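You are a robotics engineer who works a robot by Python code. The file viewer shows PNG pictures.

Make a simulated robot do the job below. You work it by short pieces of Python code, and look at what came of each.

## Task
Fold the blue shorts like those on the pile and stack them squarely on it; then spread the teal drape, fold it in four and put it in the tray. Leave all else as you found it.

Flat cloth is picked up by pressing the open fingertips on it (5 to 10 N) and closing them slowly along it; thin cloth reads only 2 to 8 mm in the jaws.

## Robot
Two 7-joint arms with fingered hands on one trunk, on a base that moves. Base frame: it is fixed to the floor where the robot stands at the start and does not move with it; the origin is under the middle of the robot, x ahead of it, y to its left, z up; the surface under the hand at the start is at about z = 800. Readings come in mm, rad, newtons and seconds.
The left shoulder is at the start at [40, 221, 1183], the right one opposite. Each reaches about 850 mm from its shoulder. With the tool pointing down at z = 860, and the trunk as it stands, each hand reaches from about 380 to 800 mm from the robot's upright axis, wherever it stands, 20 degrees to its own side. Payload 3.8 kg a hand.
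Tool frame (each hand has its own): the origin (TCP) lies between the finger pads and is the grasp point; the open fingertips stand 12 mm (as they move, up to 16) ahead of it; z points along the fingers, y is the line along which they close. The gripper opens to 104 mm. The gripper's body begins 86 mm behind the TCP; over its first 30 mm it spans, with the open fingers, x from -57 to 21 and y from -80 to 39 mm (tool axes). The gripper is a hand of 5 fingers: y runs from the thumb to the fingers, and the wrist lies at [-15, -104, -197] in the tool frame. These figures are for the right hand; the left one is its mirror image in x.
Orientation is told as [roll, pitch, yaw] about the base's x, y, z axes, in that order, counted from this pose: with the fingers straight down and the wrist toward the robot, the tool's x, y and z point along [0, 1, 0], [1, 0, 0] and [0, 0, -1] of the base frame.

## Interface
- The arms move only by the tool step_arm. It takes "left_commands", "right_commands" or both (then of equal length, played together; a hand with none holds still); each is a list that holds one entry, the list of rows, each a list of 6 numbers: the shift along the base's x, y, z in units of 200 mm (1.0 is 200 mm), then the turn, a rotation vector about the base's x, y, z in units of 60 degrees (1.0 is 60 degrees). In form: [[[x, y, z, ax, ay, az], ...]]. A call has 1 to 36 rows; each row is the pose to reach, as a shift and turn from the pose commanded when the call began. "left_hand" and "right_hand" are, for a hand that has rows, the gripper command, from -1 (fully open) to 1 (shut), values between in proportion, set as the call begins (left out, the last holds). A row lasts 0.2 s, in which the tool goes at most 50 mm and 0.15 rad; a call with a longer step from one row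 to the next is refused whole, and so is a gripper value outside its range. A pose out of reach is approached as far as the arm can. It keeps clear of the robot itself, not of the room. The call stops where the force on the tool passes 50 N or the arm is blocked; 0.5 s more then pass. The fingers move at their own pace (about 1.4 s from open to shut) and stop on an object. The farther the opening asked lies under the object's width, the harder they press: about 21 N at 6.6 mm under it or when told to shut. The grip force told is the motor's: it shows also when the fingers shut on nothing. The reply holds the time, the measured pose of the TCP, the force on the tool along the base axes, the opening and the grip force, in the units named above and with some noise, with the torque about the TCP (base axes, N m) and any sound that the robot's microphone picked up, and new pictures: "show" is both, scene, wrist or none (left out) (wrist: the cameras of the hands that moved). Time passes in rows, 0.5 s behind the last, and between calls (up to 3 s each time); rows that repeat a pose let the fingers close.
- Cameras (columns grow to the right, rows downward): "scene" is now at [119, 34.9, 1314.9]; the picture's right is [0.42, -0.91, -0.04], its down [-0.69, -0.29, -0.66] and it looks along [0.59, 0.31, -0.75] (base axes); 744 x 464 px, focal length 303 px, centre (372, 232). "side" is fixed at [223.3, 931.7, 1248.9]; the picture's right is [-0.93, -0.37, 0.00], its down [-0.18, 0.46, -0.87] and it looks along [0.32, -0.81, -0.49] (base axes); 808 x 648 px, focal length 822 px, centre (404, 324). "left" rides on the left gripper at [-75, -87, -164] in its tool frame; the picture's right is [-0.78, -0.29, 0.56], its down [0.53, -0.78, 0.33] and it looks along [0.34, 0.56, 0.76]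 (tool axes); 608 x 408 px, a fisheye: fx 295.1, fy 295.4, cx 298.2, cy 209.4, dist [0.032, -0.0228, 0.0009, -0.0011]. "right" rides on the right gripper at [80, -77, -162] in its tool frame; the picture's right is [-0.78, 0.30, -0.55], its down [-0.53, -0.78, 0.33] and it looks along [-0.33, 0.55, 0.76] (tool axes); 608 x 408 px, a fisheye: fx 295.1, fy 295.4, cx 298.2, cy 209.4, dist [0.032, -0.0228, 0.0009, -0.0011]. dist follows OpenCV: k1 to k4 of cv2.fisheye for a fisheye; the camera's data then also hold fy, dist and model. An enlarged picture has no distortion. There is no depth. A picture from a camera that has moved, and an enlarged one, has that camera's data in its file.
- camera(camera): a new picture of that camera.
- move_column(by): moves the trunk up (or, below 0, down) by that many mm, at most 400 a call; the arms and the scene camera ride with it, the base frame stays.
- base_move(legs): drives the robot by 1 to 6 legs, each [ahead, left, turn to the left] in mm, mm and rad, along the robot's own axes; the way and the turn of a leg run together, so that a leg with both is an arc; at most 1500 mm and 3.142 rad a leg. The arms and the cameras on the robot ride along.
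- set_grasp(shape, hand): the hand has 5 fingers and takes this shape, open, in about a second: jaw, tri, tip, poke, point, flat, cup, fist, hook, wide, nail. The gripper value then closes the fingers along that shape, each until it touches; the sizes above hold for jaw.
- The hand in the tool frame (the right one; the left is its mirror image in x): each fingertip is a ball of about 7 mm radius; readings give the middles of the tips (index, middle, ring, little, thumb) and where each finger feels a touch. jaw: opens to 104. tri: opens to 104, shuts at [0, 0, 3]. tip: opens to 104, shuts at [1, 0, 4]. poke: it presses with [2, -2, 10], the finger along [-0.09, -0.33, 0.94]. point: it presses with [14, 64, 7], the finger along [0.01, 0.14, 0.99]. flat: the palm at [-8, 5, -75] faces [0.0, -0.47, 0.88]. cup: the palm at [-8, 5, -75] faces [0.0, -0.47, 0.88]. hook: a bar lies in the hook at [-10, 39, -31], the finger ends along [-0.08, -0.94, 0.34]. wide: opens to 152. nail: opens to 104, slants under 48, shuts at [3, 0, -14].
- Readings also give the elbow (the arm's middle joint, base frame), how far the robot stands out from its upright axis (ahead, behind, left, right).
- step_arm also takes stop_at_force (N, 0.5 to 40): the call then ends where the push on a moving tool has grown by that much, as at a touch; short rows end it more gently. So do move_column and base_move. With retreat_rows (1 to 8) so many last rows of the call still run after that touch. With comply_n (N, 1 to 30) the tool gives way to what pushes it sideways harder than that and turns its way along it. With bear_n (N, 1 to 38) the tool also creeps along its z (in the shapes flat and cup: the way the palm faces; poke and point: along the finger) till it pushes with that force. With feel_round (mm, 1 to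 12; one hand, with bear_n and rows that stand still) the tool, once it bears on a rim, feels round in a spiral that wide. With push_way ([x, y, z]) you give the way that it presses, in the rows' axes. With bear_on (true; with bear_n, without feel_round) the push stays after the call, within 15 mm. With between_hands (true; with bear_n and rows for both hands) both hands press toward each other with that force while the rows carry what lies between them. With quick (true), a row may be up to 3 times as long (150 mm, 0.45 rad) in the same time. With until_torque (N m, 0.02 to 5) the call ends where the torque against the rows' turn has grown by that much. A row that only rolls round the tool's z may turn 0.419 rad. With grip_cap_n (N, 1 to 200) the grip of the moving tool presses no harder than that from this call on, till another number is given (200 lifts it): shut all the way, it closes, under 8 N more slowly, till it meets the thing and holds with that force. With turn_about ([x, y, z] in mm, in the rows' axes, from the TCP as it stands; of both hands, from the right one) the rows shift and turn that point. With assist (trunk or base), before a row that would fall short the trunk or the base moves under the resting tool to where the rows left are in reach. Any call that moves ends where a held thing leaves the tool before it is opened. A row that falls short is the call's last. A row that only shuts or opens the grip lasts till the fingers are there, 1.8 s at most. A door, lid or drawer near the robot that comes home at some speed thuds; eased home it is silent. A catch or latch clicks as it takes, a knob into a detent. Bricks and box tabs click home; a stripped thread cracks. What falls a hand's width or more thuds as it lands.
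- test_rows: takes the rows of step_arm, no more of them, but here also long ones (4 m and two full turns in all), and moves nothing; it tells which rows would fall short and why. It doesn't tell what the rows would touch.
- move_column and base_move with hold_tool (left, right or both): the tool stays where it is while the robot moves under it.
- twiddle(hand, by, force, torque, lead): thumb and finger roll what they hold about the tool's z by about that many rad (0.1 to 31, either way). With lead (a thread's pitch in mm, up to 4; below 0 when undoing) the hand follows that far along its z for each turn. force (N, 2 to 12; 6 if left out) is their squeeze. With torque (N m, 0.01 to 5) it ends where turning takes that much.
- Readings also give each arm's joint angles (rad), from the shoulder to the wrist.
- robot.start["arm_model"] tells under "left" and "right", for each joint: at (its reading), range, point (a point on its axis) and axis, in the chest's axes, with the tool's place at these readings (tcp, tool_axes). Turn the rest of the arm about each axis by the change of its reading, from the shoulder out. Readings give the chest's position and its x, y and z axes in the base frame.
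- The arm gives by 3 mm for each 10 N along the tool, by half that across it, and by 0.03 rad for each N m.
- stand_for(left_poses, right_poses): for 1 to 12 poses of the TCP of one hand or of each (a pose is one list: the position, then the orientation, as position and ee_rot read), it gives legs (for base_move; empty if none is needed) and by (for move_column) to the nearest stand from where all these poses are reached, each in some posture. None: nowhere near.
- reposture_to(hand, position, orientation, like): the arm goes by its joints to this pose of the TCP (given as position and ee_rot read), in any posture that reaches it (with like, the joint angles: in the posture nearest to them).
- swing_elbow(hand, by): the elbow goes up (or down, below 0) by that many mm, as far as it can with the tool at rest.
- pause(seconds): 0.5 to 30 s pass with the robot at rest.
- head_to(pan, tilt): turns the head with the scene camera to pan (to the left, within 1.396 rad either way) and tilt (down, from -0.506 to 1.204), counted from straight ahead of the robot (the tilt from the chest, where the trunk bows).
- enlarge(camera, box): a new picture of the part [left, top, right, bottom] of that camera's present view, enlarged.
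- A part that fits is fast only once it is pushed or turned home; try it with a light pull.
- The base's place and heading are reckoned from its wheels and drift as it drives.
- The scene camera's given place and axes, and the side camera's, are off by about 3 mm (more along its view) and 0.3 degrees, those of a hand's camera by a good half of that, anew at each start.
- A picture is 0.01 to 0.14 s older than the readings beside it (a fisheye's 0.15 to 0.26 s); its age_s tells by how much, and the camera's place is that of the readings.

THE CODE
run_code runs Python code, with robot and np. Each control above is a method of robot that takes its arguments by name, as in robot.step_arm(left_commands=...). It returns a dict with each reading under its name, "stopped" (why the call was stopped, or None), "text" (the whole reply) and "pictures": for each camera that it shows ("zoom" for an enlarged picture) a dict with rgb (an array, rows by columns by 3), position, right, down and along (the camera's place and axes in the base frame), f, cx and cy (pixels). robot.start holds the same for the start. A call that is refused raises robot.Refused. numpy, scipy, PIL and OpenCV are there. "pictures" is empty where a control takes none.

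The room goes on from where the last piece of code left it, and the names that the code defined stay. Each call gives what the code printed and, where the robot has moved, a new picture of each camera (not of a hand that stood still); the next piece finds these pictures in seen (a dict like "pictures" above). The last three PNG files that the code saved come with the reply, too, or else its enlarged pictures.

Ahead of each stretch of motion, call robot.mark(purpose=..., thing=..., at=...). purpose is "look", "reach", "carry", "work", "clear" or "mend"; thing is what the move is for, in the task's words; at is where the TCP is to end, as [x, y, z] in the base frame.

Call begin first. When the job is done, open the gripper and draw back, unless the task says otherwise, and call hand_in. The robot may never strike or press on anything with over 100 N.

Request:
begin()

```text
The code runs in /workdir/runs/start0.
time: 0.0
left_position: [299.3, 399.5, 931.0]
left_ee_rot: [0.0, -0.005, -0.004]
left_ft_force: [0.0, 0.0, 0.0]
left_torque: [0.0, 0.0, 0.0]
left_width: 103.8
left_finger_force: 0.2
left_shape: jaw
left_fingertips: [[-5.1, 57.5, 2.3], [10.9, 58.8, 3.7], [27.8, 60.5, -0.2], [43.0, 57.0, -18.6], [-0.1, -58.7, 2.0]]
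left_joint angles: [-0.553, 0.489, 0.895, 2.501, 0.991, -1.45, -0.037]
left_elbow: [-95.9, 379.0, 977.0]
right_position: [585.9, -2.1, 949.1]
right_ee_rot: [0.002, -0.003, 0.001]
right_ft_force: [0.0, 0.0, 0.0]
right_torque: [0.0, 0.0, 0.0]
right_width: 103.8
right_finger_force: 0.0
right_shape: jaw
right_fingertips: [[5.7, 58.1, 3.0], [-11.1, 58.7, 3.8], [-27.4, 59.4, -0.5], [-43.4, 57.2, -18.3], [0.4, -59.3, 2.0]]
right_joint angles: [0.937, 0.091, -0.716, 1.539, 0.19, -1.618, 0.709]
right_elbow: [270.9, -228.0, 1003.1]
trunk travel left (down, up): [-259.0, 197.0]
robot x, y, heading: [-2.6, 0.0, 0.002]
stands out: [660.0, 320.0, 460.0, 300.0]
chest position: [0.2, 0.1, 1187.2]
chest axes: [[0.9946, 0.0, -0.1036], [0.0, 1.0, -0.0001], [0.1036, 0.0001, 0.9946]]
head pan, tilt: [0.435, 0.756]
at 0 s; pictures: scene, right, left, side
```

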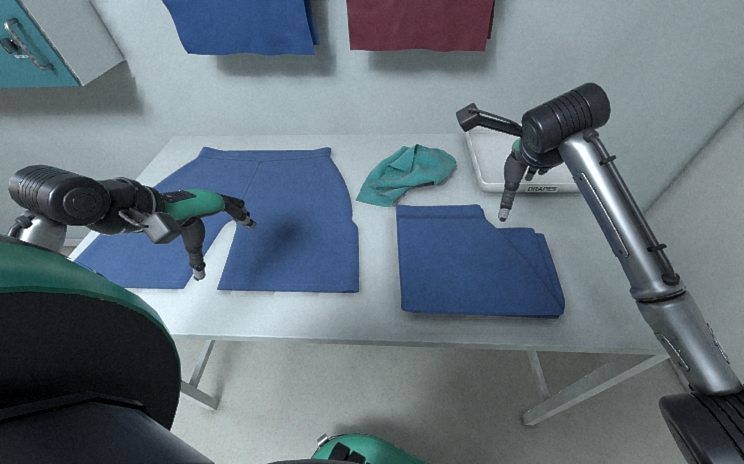

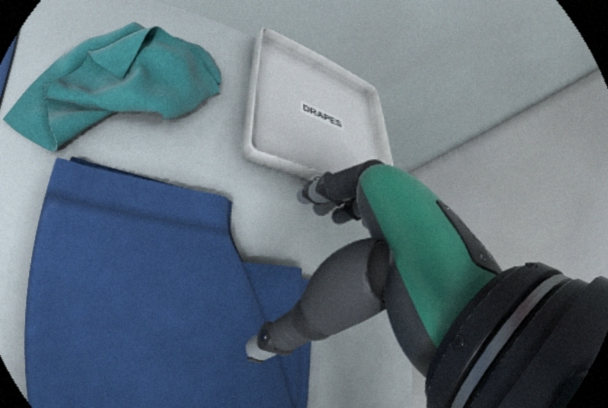

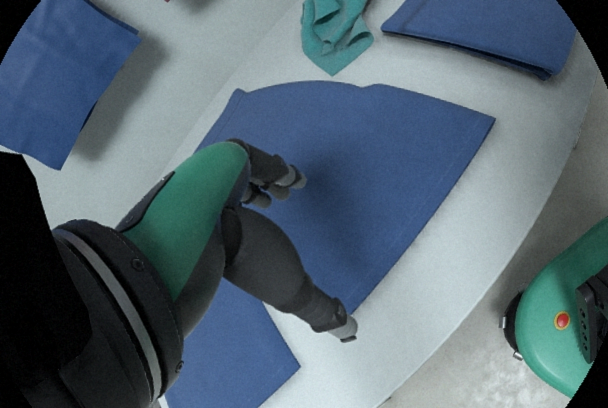

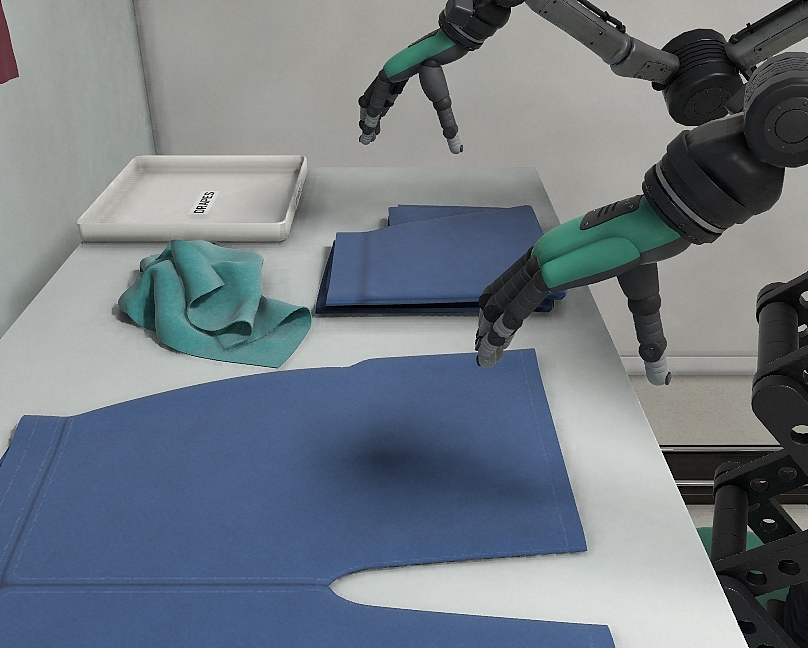

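```python
import numpy as np, cv2
from PIL import Image
S=robot.start
print(S.keys())
for k,p in S['pictures'].items():
    print(k,{a:(np.round(b,4).tolist() if a not in('rgb','model') else None) for a,b in p.items() if a!='rgb' and not isinstance(b,str)})
print(S['arm_model'])
z=robot.enlarge(camera='side',box=[280,170,600,340])
z2=robot.enlarge(camera='scene',box=[370,180,590,340])
z3=robot.enlarge(camera='scene',box=[50,120,400,330])
```

```text
dict_keys(['stopped', 'text', 'time', 'left_position', 'left_ee_rot', 'left_ft_force', 'left_torque', 'left_width', 'left_finger_force', 'left_shape', 'left_fingertips', 'left_joint angles', 'left_elbow', 'right_position', 'right_ee_rot', 'right_ft_force', 'right_torque', 'right_width', 'right_finger_force', 'right_shape', 'right_fingertips', 'right_joint angles', 'right_elbow', 'trunk travel left (down, up)', 'robot x, y, heading', 'stands out', 'chest position', 'chest axes', 'head pan, tilt', 'pictures', 'arm_model'])
scene {'position': [119.0, 34.9, 1314.9], 'right': [0.4182, -0.9073, -0.0434], 'down': [-0.6946, -0.2886, -0.659], 'along': [0.5854, 0.3058, -0.7509], 'f': 303.3, 'cx': 372.0, 'cy': 232.0, 'age_s': 0.025}
right {'position': [508.2, 78.0, 1110.7], 'right': [0.2965, -0.7793, 0.552], 'down': [-0.7758, -0.5337, -0.3366], 'along': [0.5569, -0.3285, -0.7629], 'f': 295.1, 'cx': 298.2, 'cy': 209.4, 'fy': 295.4, 'dist': [0.032, -0.0228, 0.0009, -0.0011], 'age_s': 0.214}
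left {'position': [212.0, 324.1, 1093.8], 'right': [-0.2905, -0.7745, -0.5619], 'down': [-0.7733, 0.5359, -0.3388], 'along': [0.5635, 0.3361, -0.7546], 'f': 295.1, 'cx': 298.2, 'cy': 209.4, 'fy': 295.4, 'dist': [0.032, -0.0228, 0.0009, -0.0011], 'age_s': 0.24}
side {'position': [223.3, 931.7, 1248.9], 'right': [-0.9299, -0.3679, 0.0], 'down': [-0.181, 0.4574, -0.8707], 'along': [0.3203, -0.8096, -0.4919], 'f': 821.6, 'cx': 404.0, 'cy': 324.0, 'age_s': 0.074}
{'left': {'at': [-0.55362, 0.48956, 0.89605, 2.50175, 0.99222, -1.45072, -0.03752], 'range': [[-1.15192, 2.96706], [-0.40143, 2.56563], [-2.56563, 2.56563], [0.03491, 2.51327], [-2.86234, 2.86234], [-2.00713, 2.00713], [-3.00197, 3.00197]], 'point': [[39.8, 152.0, 0.3], [39.8, 221.0, 0.3], [-0.9, 262.2, -65.5], [-74.3, 378.7, -219.4], [19.2, 407.0, -170.9], [198.6, 414.6, -38.7], [236.3, 414.5, -78.7]], 'axis': [[0.0, -1.0, -0.0001], [0.8507, 0.0001, -0.5256], [0.4639, -0.4703, 0.7507], [0.5099, -0.5512, -0.6604], [-0.8046, -0.0342, -0.5928], [0.0242, -0.9994, 0.0247], [-0.6854, 0.0014, 0.7282]], 'slides': [False, False, False, False, False, False, False], 'tcp': [323.9, 399.4, -223.3], 'tool_axes': [[0.0031, 1.0, 0.001], [0.994, -0.0031, 0.1092], [0.1092, 0.0006, -0.994]]}, 'right': {'at': [0.93672, 0.09023, -0.71558, 1.54025, 0.19059, -1.61827, 0.7086], 'range': [[-1.15192, 2.96706], [-0.40143, 2.56563], [-2.56563, 2.56563], [0.03491, 2.51327], [-2.86234, 2.86234], [-2.00713, 2.00713], [-3.00197, 3.00197]], 'point': [[39.8, -152.2, 0.2], [39.8, -221.2, 0.2], [110.1, -229.1, -51.5], [288.8, -228.2, -155.1], [366.5, -163.2, -114.8], [482.2, -18.2, 9.0], [519.9, -18.0, -31.2]], 'axis': [[0.0, -1.0, -0.0001], [-0.5923, 0.0001, -0.8057], [0.8025, -0.09, -0.5899], [0.3337, -0.7517, 0.5688], [0.5189, 0.6502, 0.5549], [0.4768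, -0.7589, 0.4435], [0.684, 0.0035, -0.7295]], 'slides': [False, False, False, False, False, False, False], 'tcp': [607.2, -2.4, -175.9], 'tool_axes': [[-0.0027, 1.0, 0.0023], [0.9942, 0.0024, 0.1073], [0.1073, 0.0026, -0.9942]]}}
at 0 s; pictures: 002_zoom.png, 003_zoom.png, 004_zoom.png
```

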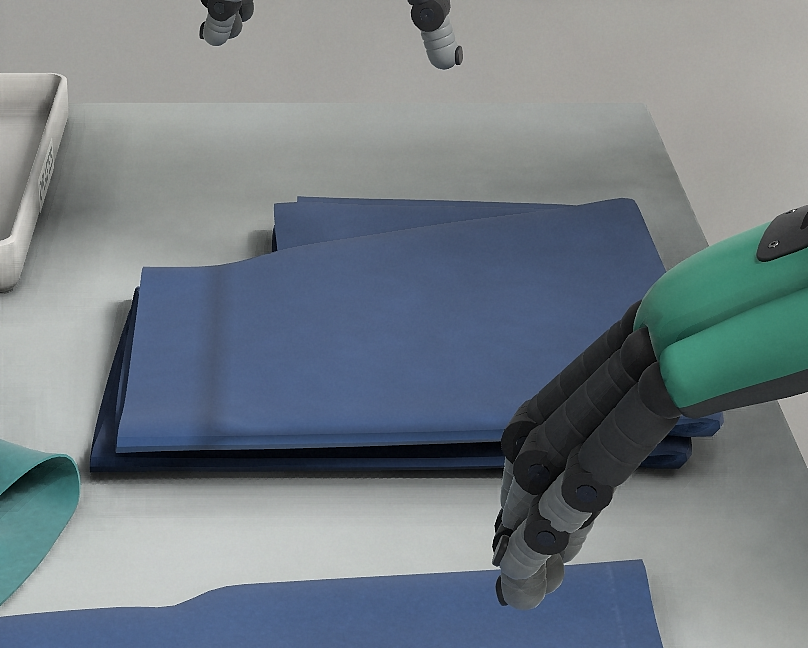

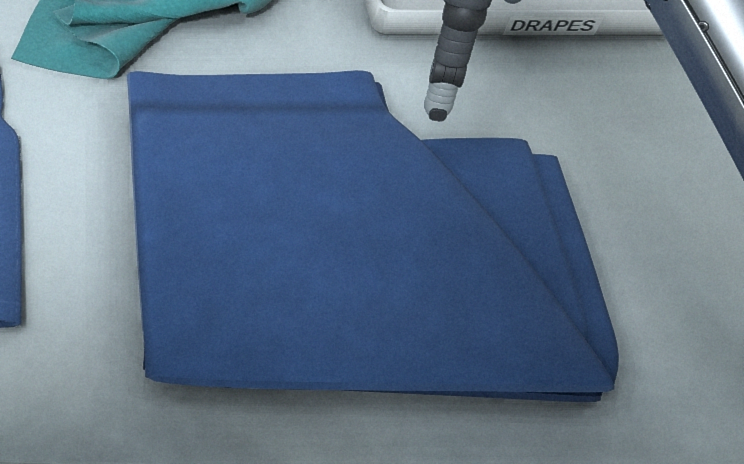

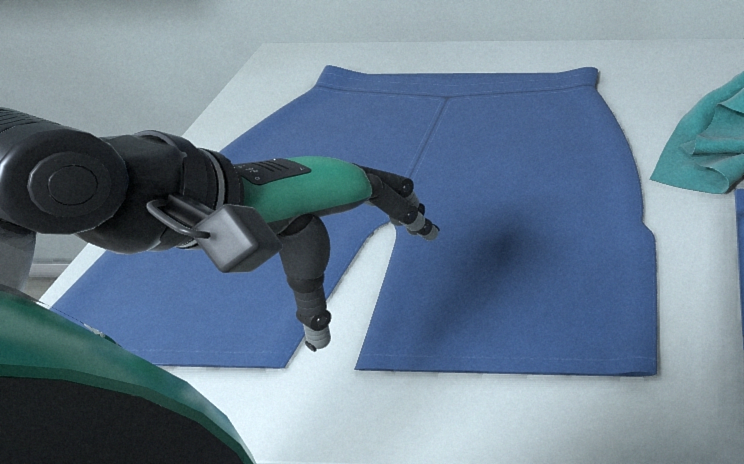

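```python
def ray(p,u,v):
    x=(u-p['cx'])/p['f']; y=(v-p['cy'])/p.get('fy',p['f'])
    if p.get('dist') is not None:
        pt=cv2.fisheye.undistortPoints(np.array([[[x,y]]],float),np.eye(3),np.array(p['dist'],float))[0,0]
        x,y=pt
    d=x*np.array(p['right'])+y*np.array(p['down'])+np.array(p['along'])
    return np.array(p['position'],float),d/np.linalg.norm(d)
def bp(p,u,v,z=800):
    o,d=ray(p,u,v); return o+d*(z-o[2])/d[2]
def proj(p,P):
    P=np.asarray(P,float); Q=P-np.array(p['position'])
    x=Q@np.array(p['right']); y=Q@np.array(p['down']); z=Q@np.array(p['along'])
    if p.get('dist') is not None:
        r=np.hypot(x,y); th=np.arctan2(r,z); k=p['dist']
        td=th*(1+k[0]*th**2+k[1]*th**4+k[2]*th**6+k[3]*th**8)
        s=td/np.maximum(r,1e-9); u=p['cx']+p['f']*x*s; v=p['cy']+p.get('fy',p['f'])*y*s
        bad=th>1.35
    else:
        u=p['cx']+p['f']*x/z; v=p['cy']+p['f']*y/z; bad=z<=0
    return np.where(bad,-1e4,u),np.where(bad,-1e4,v)
def tri(obs):
    A=np.zeros((3,3));b=np.zeros(3)
    for p,u,v in obs:
        o,d=ray(p,u,v);M=np.eye(3)-np.outer(d,d);A+=M;b+=M@o
    X=np.linalg.solve(A,b)
    return X,[round(float(np.linalg.norm(np.cross(X-ray(*o)[0],ray(*o)[1]))),1) for o in obs]
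def ortho(p,xr=(150,1000),yr=(-450,1000),z=800,s=1.0,grid=100,name=None):
    # up = +x, left = +y
    xs=np.arange(xr[1],xr[0],-1/s); ys=np.arange(yr[1],yr[0],-1/s)
    X,Y=np.meshgrid(xs,ys,indexing='ij')
    u,v=proj(p,np.stack([X,Y,np.full_like(X,z)],-1))
    im=cv2.remap(np.ascontiguousarray(p['rgb']),u.astype(np.float32),v.astype(np.float32),cv2.INTER_CUBIC)
    if grid:
        ov=im.copy()
        for gx in range(int(np.ceil(xr[0]/grid))*grid,xr[1],grid):
            r=int((xr[1]-gx)*s); cv2.line(ov,(0,r),(im.shape[1],r),(255,255,0),1); cv2.putText(im,str(gx),(2,r-2),0,0.45,(255,0,0),1);cv2.putText(ov,str(gx),(2,r-2),0,0.45,(255,0,0),1)
        for gy in range(int(np.ceil(yr[0]/grid))*grid,yr[1],grid):
            c=int((yr[1]-gy)*s); cv2.line(ov,(c,0),(c,im.shape[0]),(255,255,0),1); cv2.putText(im,str(gy),(c+2,12),0,0.45,(255,0,0),1);cv2.putText(ov,str(gy),(c+2,12),0,0.45,(255,0,0),1)
        im=cv2.addWeighted(im,0.7,ov,0.3,0)
    if name: Image.fromarray(im).save(name)
    return im
P0=S['pictures']
ortho(P0['scene'],xr=(50,1100),yr=(-450,1150),s=0.8,name='o_scene.png')
ortho(P0['side'],xr=(50,1100),yr=(-450,1150),s=0.8,name='o_side.png');
```

```text
at 0 s; pictures: o_scene.png, o_side.png
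```

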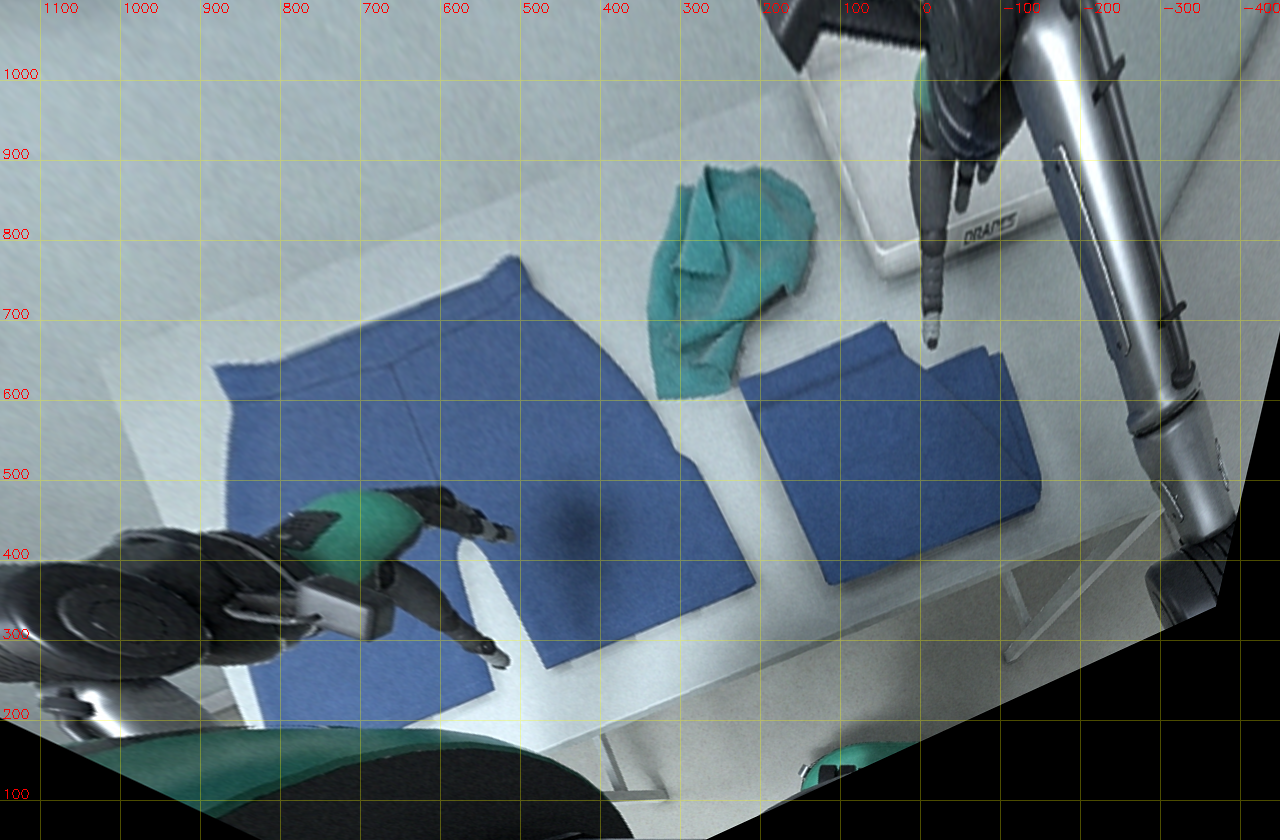

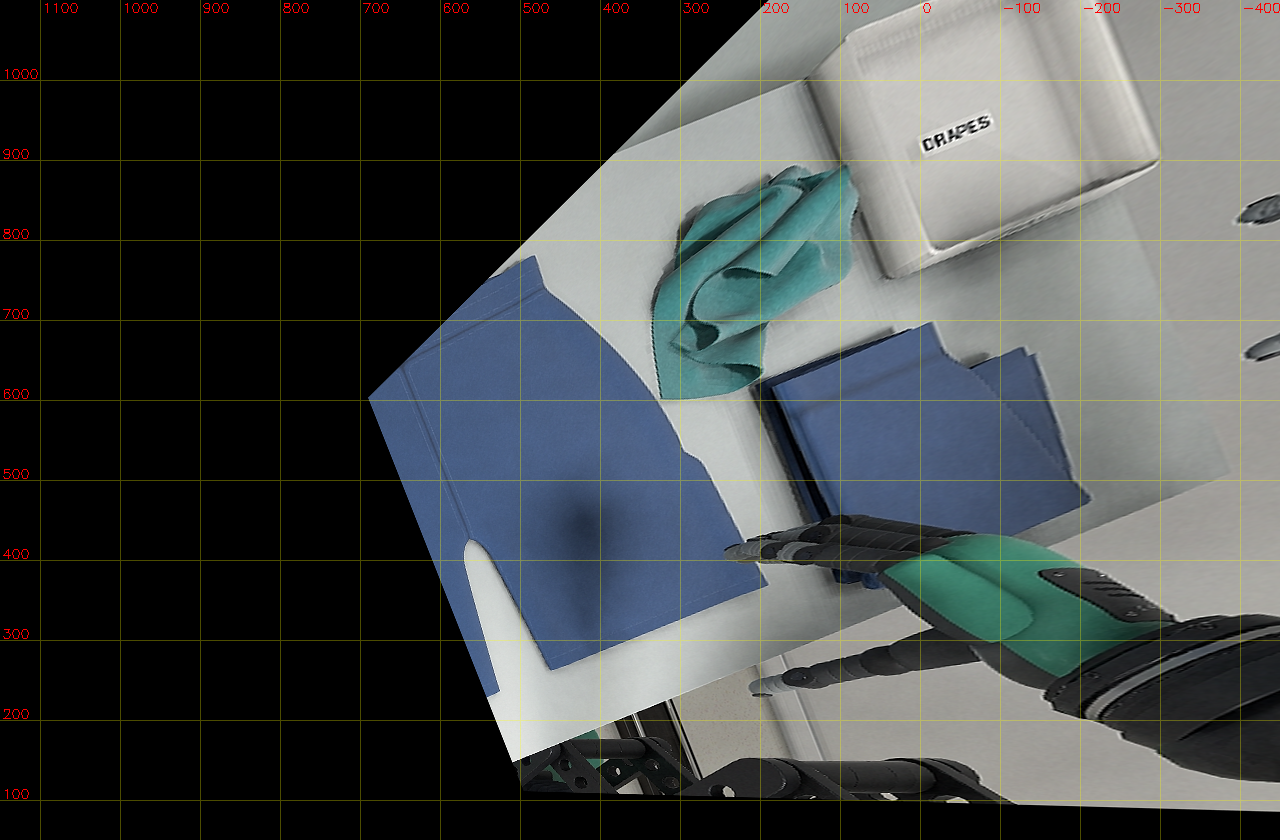

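```python
TH=np.radians(21.7)
EA=np.array([np.cos(TH),np.sin(TH),0]);EL=np.array([-np.sin(TH),np.cos(TH),0]);EZ=np.array([0,0,1.])
RT=np.stack([EA,EL,EZ],1)
def T2B(t): return np.asarray(t,float)@RT.T
def B2T(b): return np.asarray(b,float)@RT
def orthoT(p,ar=(250,1050),lr=(-650,850),z=800,s=0.85,grid=100,name=None,marks=None):
    xs=np.arange(ar[1],ar[0],-1/s); ys=np.arange(lr[1],lr[0],-1/s)
    X,Y=np.meshgrid(xs,ys,indexing='ij')
    u,v=proj(p,T2B(np.stack([X,Y,np.full_like(X,z)],-1)))
    im=cv2.remap(np.ascontiguousarray(p['rgb']),u.astype(np.float32),v.astype(np.float32),cv2.INTER_CUBIC)
    if grid:
        ov=im.copy()
        for gx in range(int(np.ceil(ar[0]/grid))*grid,ar[1],grid):
            r=int((ar[1]-gx)*s); cv2.line(ov,(0,r),(im.shape[1],r),(255,255,0),1)
            for q in (im,ov): cv2.putText(q,str(gx),(2,r-2),0,0.45,(255,0,0),1)
        for gy in range(int(np.ceil(lr[0]/grid))*grid,lr[1],grid):
            c=int((lr[1]-gy)*s); cv2.line(ov,(c,0),(c,im.shape[0]),(255,255,0),1)
            for q in (im,ov): cv2.putText(q,str(gy),(c+2,12),0,0.45,(255,0,0),1)
        im=cv2.addWeighted(im,0.75,ov,0.25,0)
    if marks is not None:
        for m in marks: cv2.circle(im,(int((lr[1]-m[1])*s),int((ar[1]-m[0])*s)),3,(255,0,255),-1)
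    if name: Image.fromarray(im).save(name)
    return im
orthoT(P0['scene'],name='o_scene.png');orthoT(P0['side'],name='o_side.png')
a=orthoT(P0['left']);b=orthoT(P0['right']);Image.fromarray(np.vstack([a,b])).save('o_h.png')
Zp=z['pictures']['zoom'];Zs=z2['pictures']['zoom'];Zh=z3['pictures']['zoom']
for n,o in {'hemR':[(P0['side'],536,349),(Zh,657,375),(P0['left'],496,118)],'hemRin':[(P0['side'],586,551),(Zh,355,369)],'hemLin':[(P0['side'],609,625),(Zh,285,368),(P0['left'],300,366)],
 'pileTL':[(Zp,117,451),(Zs,128,72)],'pileTR':[(Zp,142,267),(Zs,372,71)],'pileHem':[(Zp,274,203),(Zs,527,140)],'drape':[(P0['side'],280,367),(Zh,650,180)]}.items():
    X,e=tri(o);print(n,np.round(B2T(X)),e)
```

```text
hemR [415.  49. 809.] [4.8, 2.1, 6.5]
hemRin [416. 335. 802.] [0.4, 0.4]
hemLin [417. 399. 800.] [4.4, 3.7, 7.4]
pileTL [637. -18. 822.] [1.9, 1.9]
pileTR [ 639. -210.  825.] [0.2, 0.2]
pileHem [ 572. -310.  821.] [0.2, 0.2]
drape [676.  81. 802.] [0.2, 0.2]
at 0 s; pictures: o_scene.png, o_side.png, o_h.png
```

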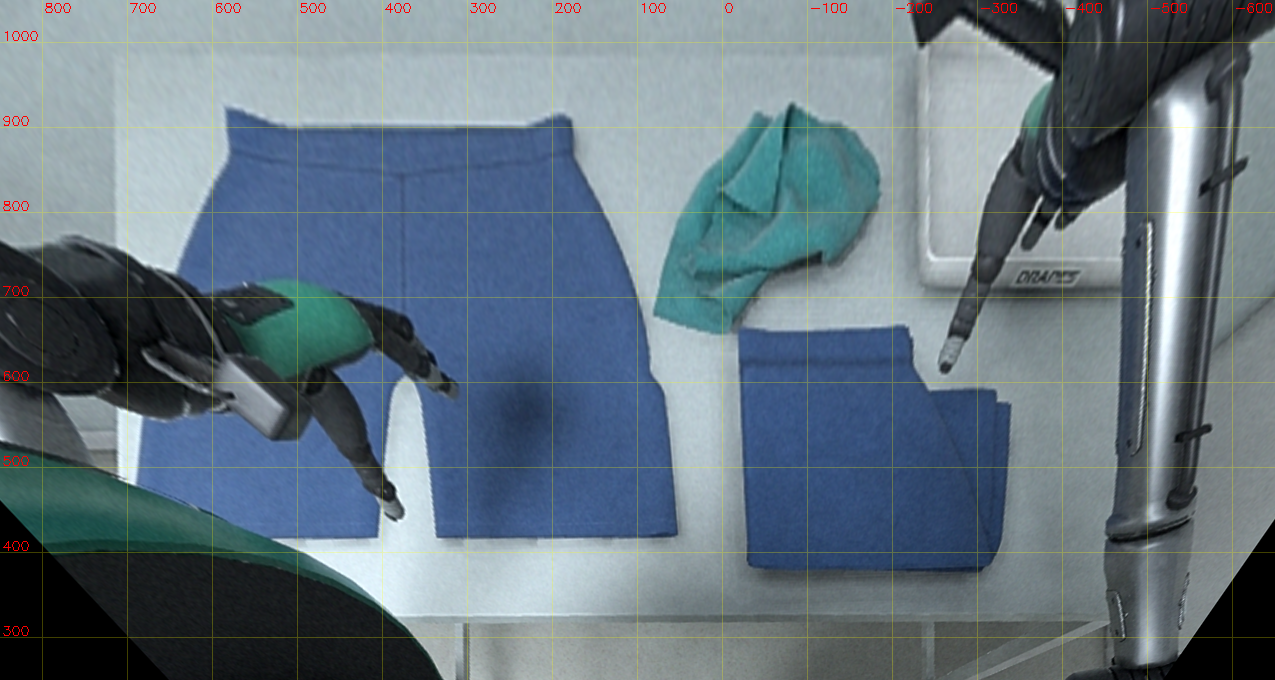

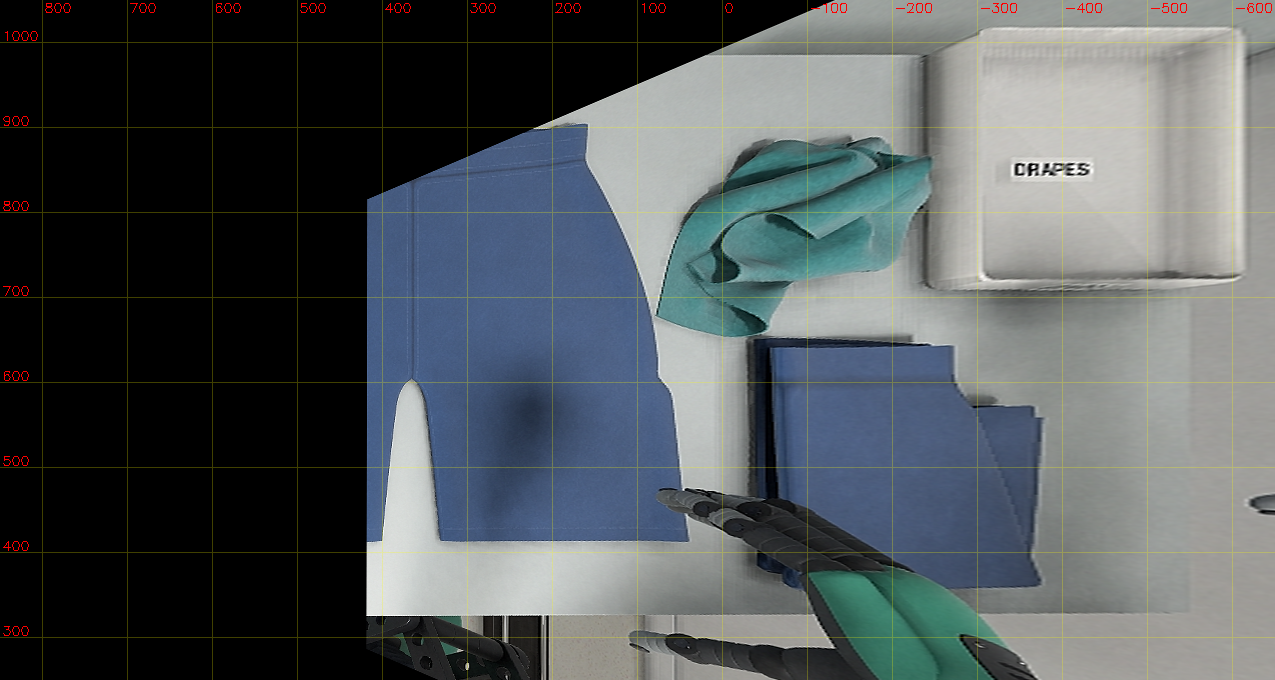

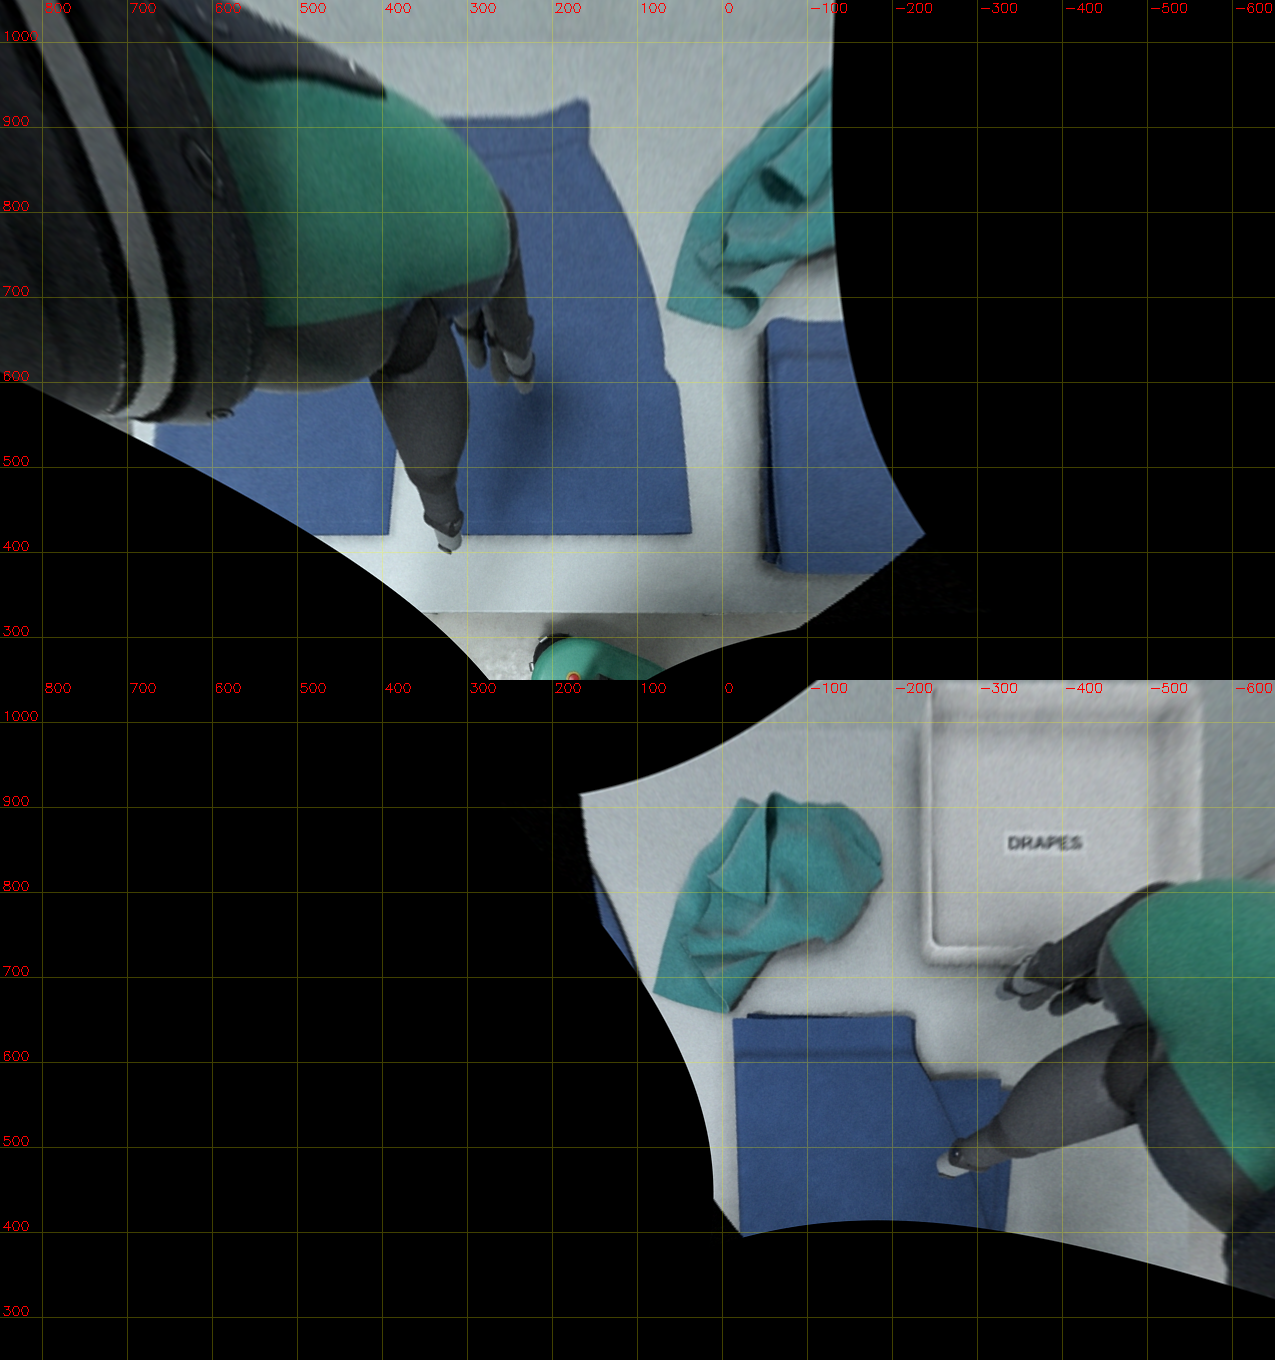

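```python
q1=robot.enlarge(camera='side',box=[300,220,435,328])
q2=robot.enlarge(camera='side',box=[480,190,615,330])
q3=robot.enlarge(camera='side',box=[110,225,320,380])
```

```text
at 0 s; pictures: 005_zoom.png, 006_zoom.png, 007_zoom.png
```

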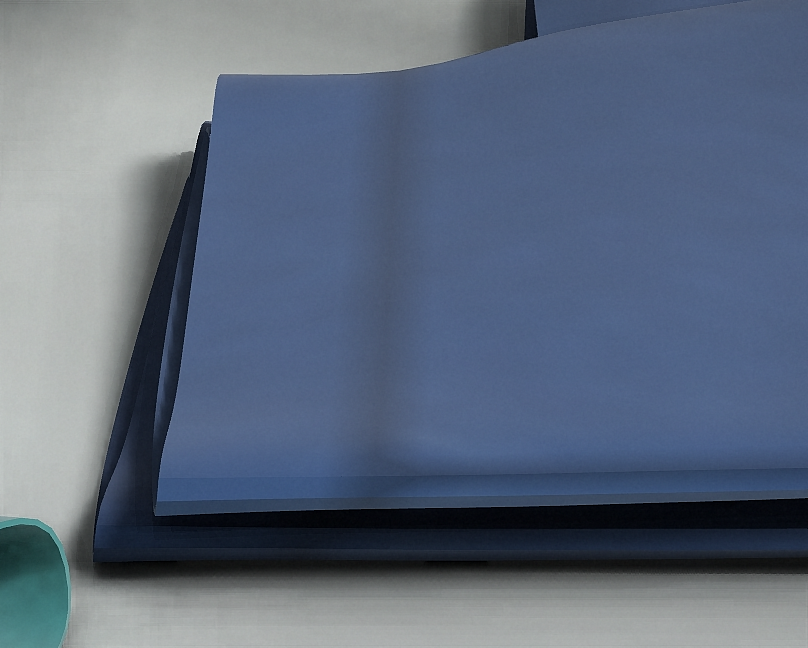

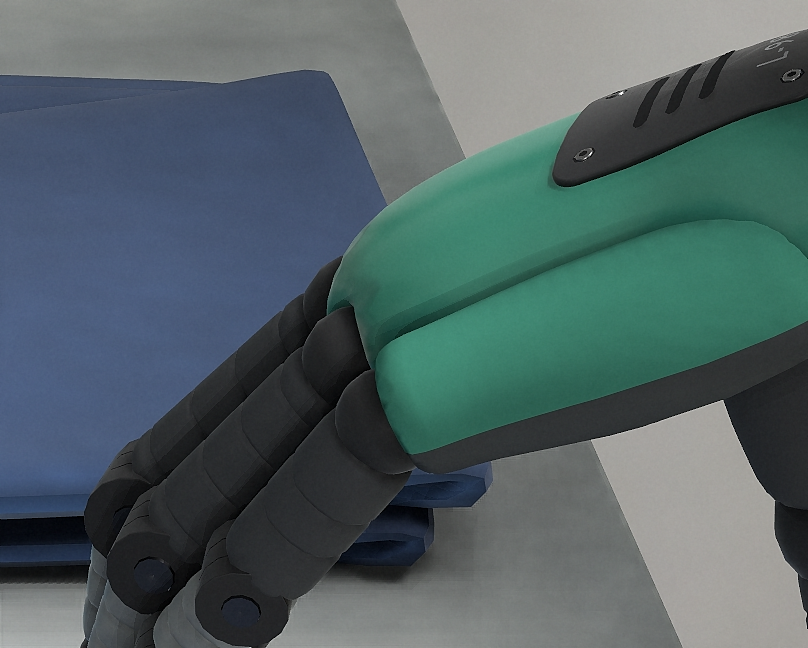

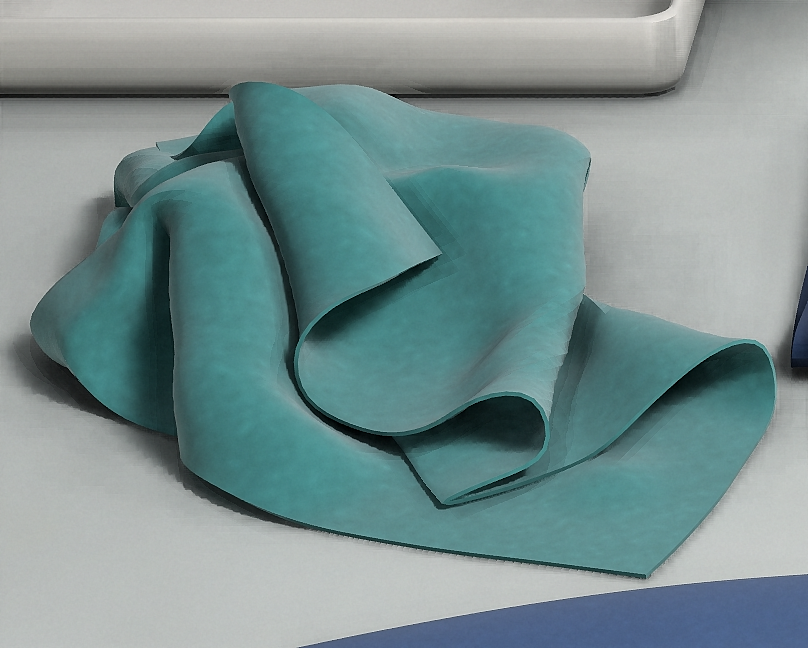

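```python
q4=robot.enlarge(camera='side',box=[480,500,640,648])
q5=robot.enlarge(camera='side',box=[0,390,140,520])
q6=robot.enlarge(camera='right',box=[30,130,330,350])
```

```text
at 0 s; pictures: 008_zoom.png, 009_zoom.png, 010_zoom.png
```

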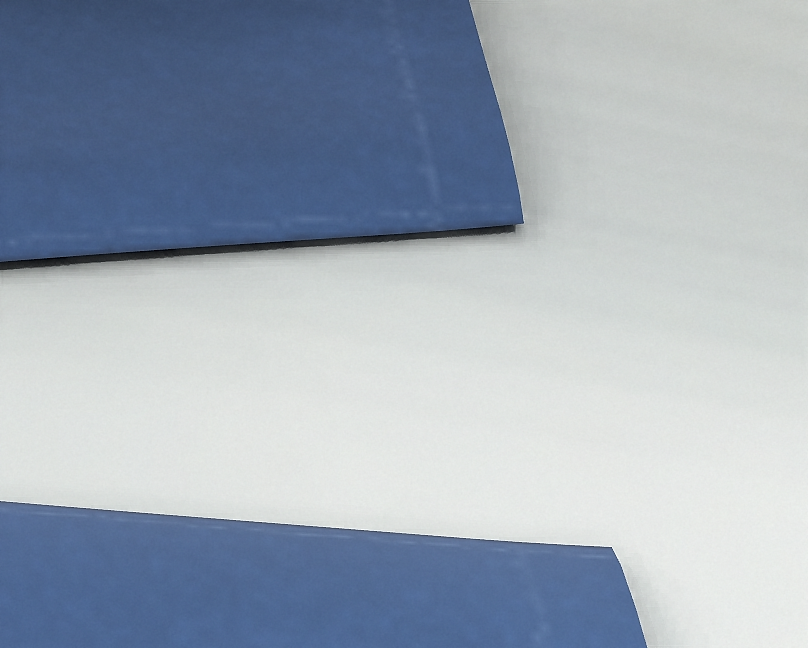

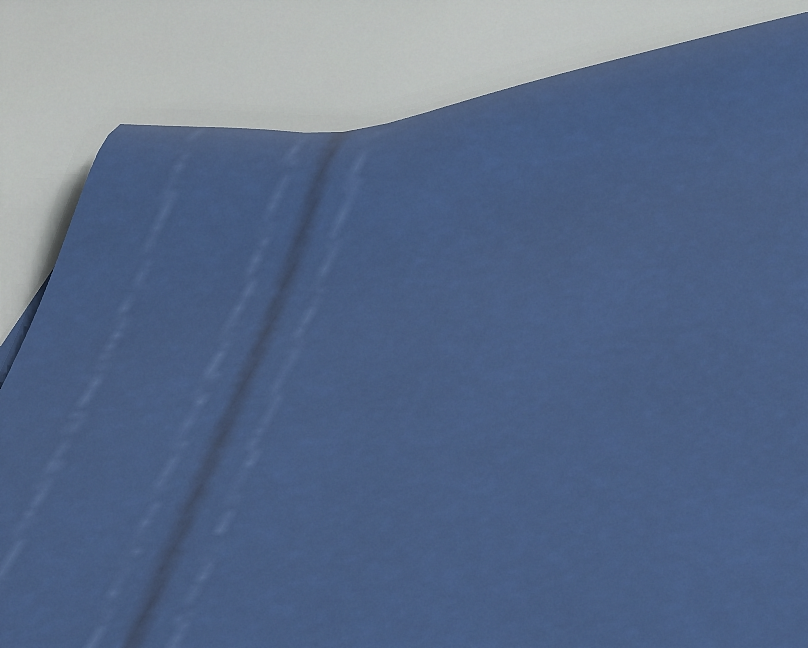

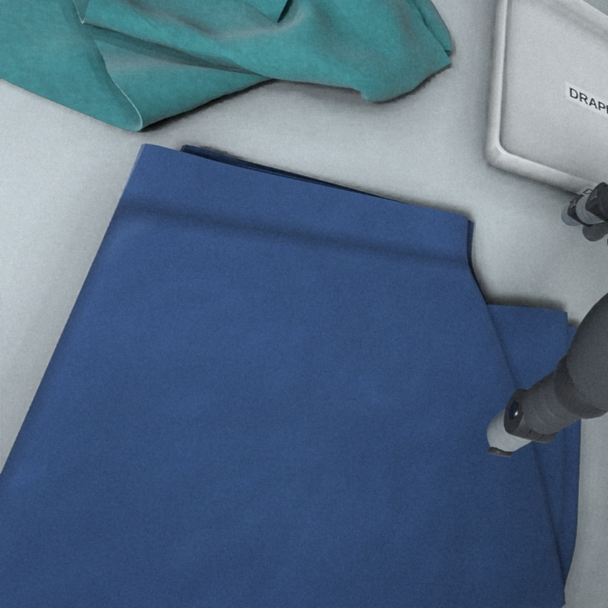

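```python
a=orthoT(Zs,ar=(330,700),lr=(-370,30),z=823,s=1.6,grid=50)
b=orthoT(Zp,ar=(330,700),lr=(-370,30),z=823,s=1.6,grid=50)
Image.fromarray(np.hstack([a,b])).save('pile.png')
orthoT(Zh,ar=(300,1000),lr=(0,760),z=804,s=1.3,grid=50,name='sh.png')
for nm,(u,v) in {'legL top':(213,341),'legR top':(527,352)}.items(): print(nm,B2T(bp(P0['scene'],u,v,760)))
for nm,(u,v) in {'footL':(216,406),'footR':(525,421),'footR2':(545,398),'footL2':(190,392),'base':(345,435)}.items(): print(nm,[np.round(B2T(bp(P0['scene'],u,v,zz))) for zz in (0,150,300)])
print([np.round(B2T(bp(P0['scene'],u,v,800))) for u,v in [(175,136),(668,345),(170,334),(64,263)]])
```

```text
legL top [329.83248091 325.7448619  760.        ]
legR top [ 330.9547782  -251.30491791  760.        ]
footL [array([359., 671.,   0.]), array([332., 593., 150.]), array([305., 515., 300.])]
footR [array([ 362., -503.,    0.]), array([ 335., -447.,  150.]), array([ 308., -391.,  300.])]
footR2 [array([ 442., -599.,    0.]), array([ 406., -532.,  150.]), array([ 370., -465.,  300.])]
footL2 [array([403., 798.,   0.]), array([372., 706., 150.]), array([340., 613., 300.])]
base [array([288., 153.,   0.]), array([269., 134., 150.]), array([251., 116., 300.])]
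[array([985., 709., 800.]), array([ 336., -463.,  800.]), array([325., 386., 800.]), array([473., 706., 800.])]
at 0 s; pictures: pile.png, sh.png
```

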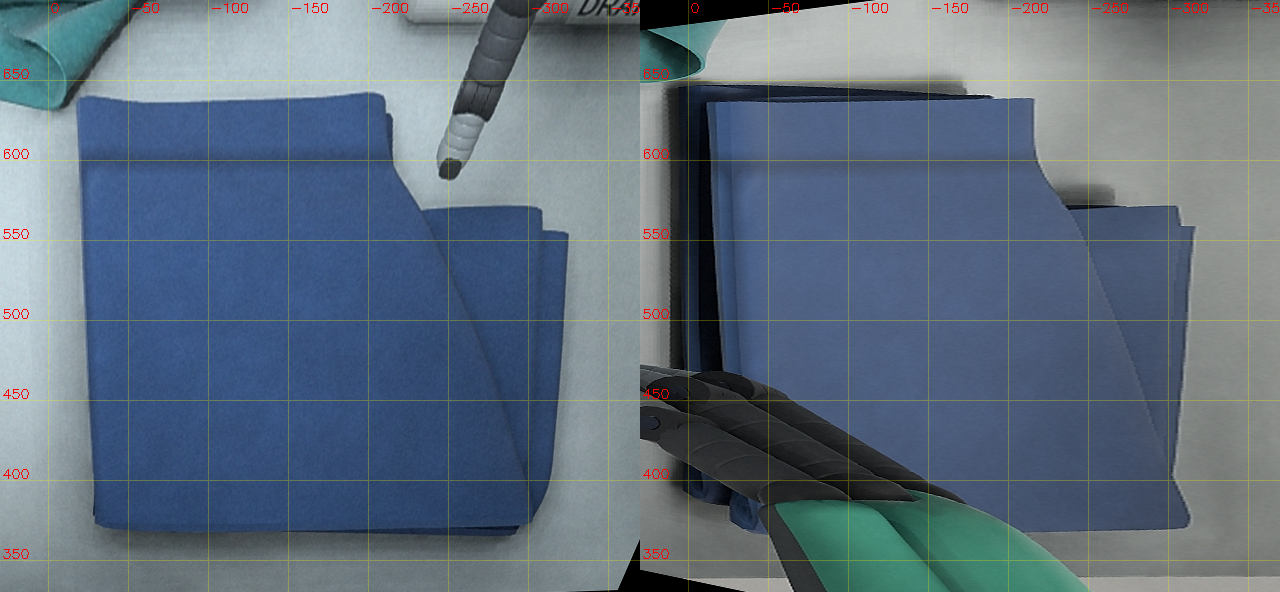

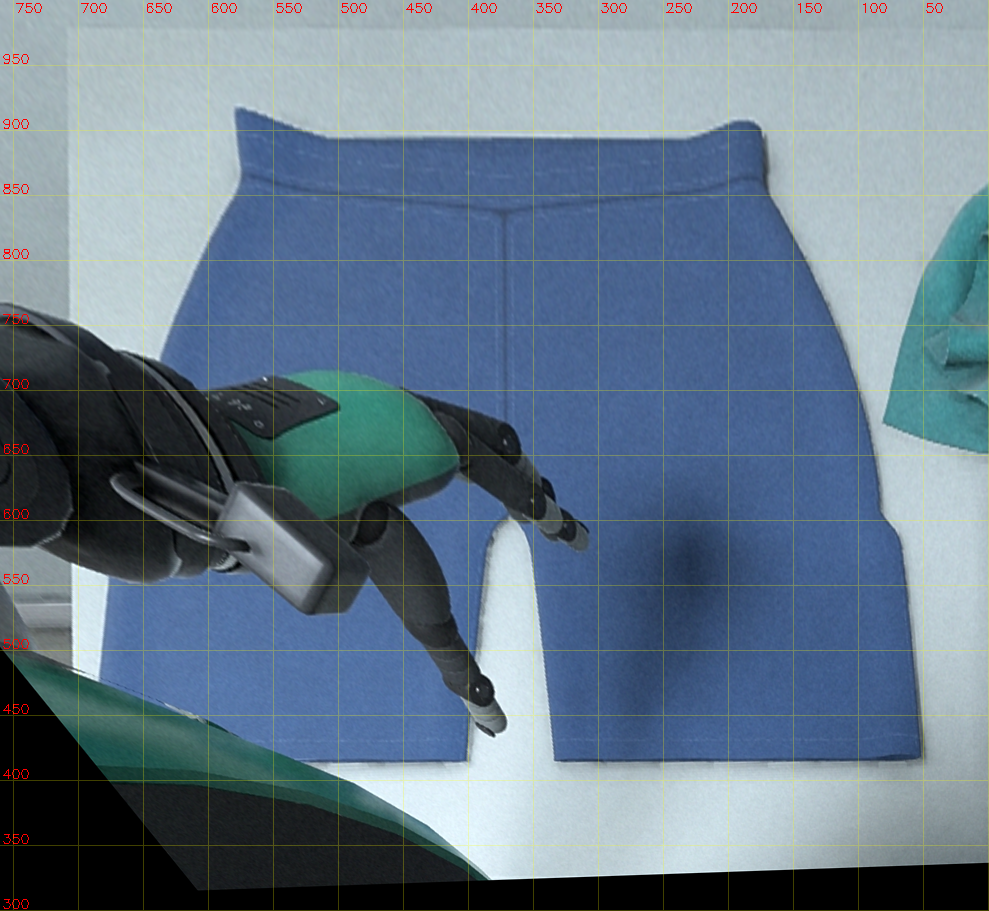

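```python
from scipy.spatial.transform import Rotation as Rot
R0=np.array([[0,1,0],[1,0,0],[0,0,-1.]]).T
def rpy2R(r): return Rot.from_euler('xyz',r).as_matrix()@R0
def R2rpy(R): return Rot.from_matrix(R@R0.T).as_euler('xyz')
def hitY(p,u,v,y):
    o,d=ray(p,u,v);return o+d*(y-o[1])/d[1]
for nm,(u,v) in {'knee low':(712,490),'knee low2':(712,560),'knee up':(752,310),'mid':(752,400),'low':(716,590)}.items():
    print(nm,[np.round(hitY(P0['side'],u,v,y)) for y in (0,60,100)])
robot.enlarge(camera='side',box=[600,250,808,648])
robot.enlarge(camera='left',box=[440,180,608,408])
for x in (700,800,900,1000):
    for zz in (800,):
        r=robot.stand_for(right_poses=[[x,-220,zz,0,0,0]]);print(x,zz,{k:v for k,v in r.items() if k not in('pictures',)})
```

```text
knee low [array([153.,  -0., 521.]), array([157.,  60., 568.]), array([160., 100., 599.])]
knee low2 [array([132.,   0., 402.]), array([138.,  60., 456.]), array([141., 100., 493.])]
knee up [array([156.,   0., 792.]), array([160.,  60., 822.]), array([163., 100., 841.])]
mid [array([132.,   0., 671.]), array([138.,  60., 708.]), array([142., 100., 733.])]
low [array([117.,   0., 349.]), array([124.,  60., 407.]), array([128., 100., 446.])]
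700 800 {'stopped': None, 'text': 'legs: []\nby: -200.0', 'legs': [], 'by': -200.0}
800 800 {'stopped': None, 'text': 'legs: [[150.0, 0.0, 0.0]]\nby: -100.0', 'legs': [[150.0, 0.0, 0.0]], 'by': -100.0}
900 800 {'stopped': None, 'text': 'legs: [[225.0, 0.0, 0.0]]\nby: -100.0', 'legs': [[225.0, 0.0, 0.0]], 'by': -100.0}
1000 800 {'stopped': None, 'text': 'legs: [[225.0, -75.0, 0.0], [0.0, 0.0, 0.524]]\nby: -100.0', 'legs': [[225.0, -75.0, 0.0], [0.0, 0.0, 0.524]], 'by': -100.0}
at 0 s; pictures: scene, side, 011_zoom.png, 012_zoom.png
```

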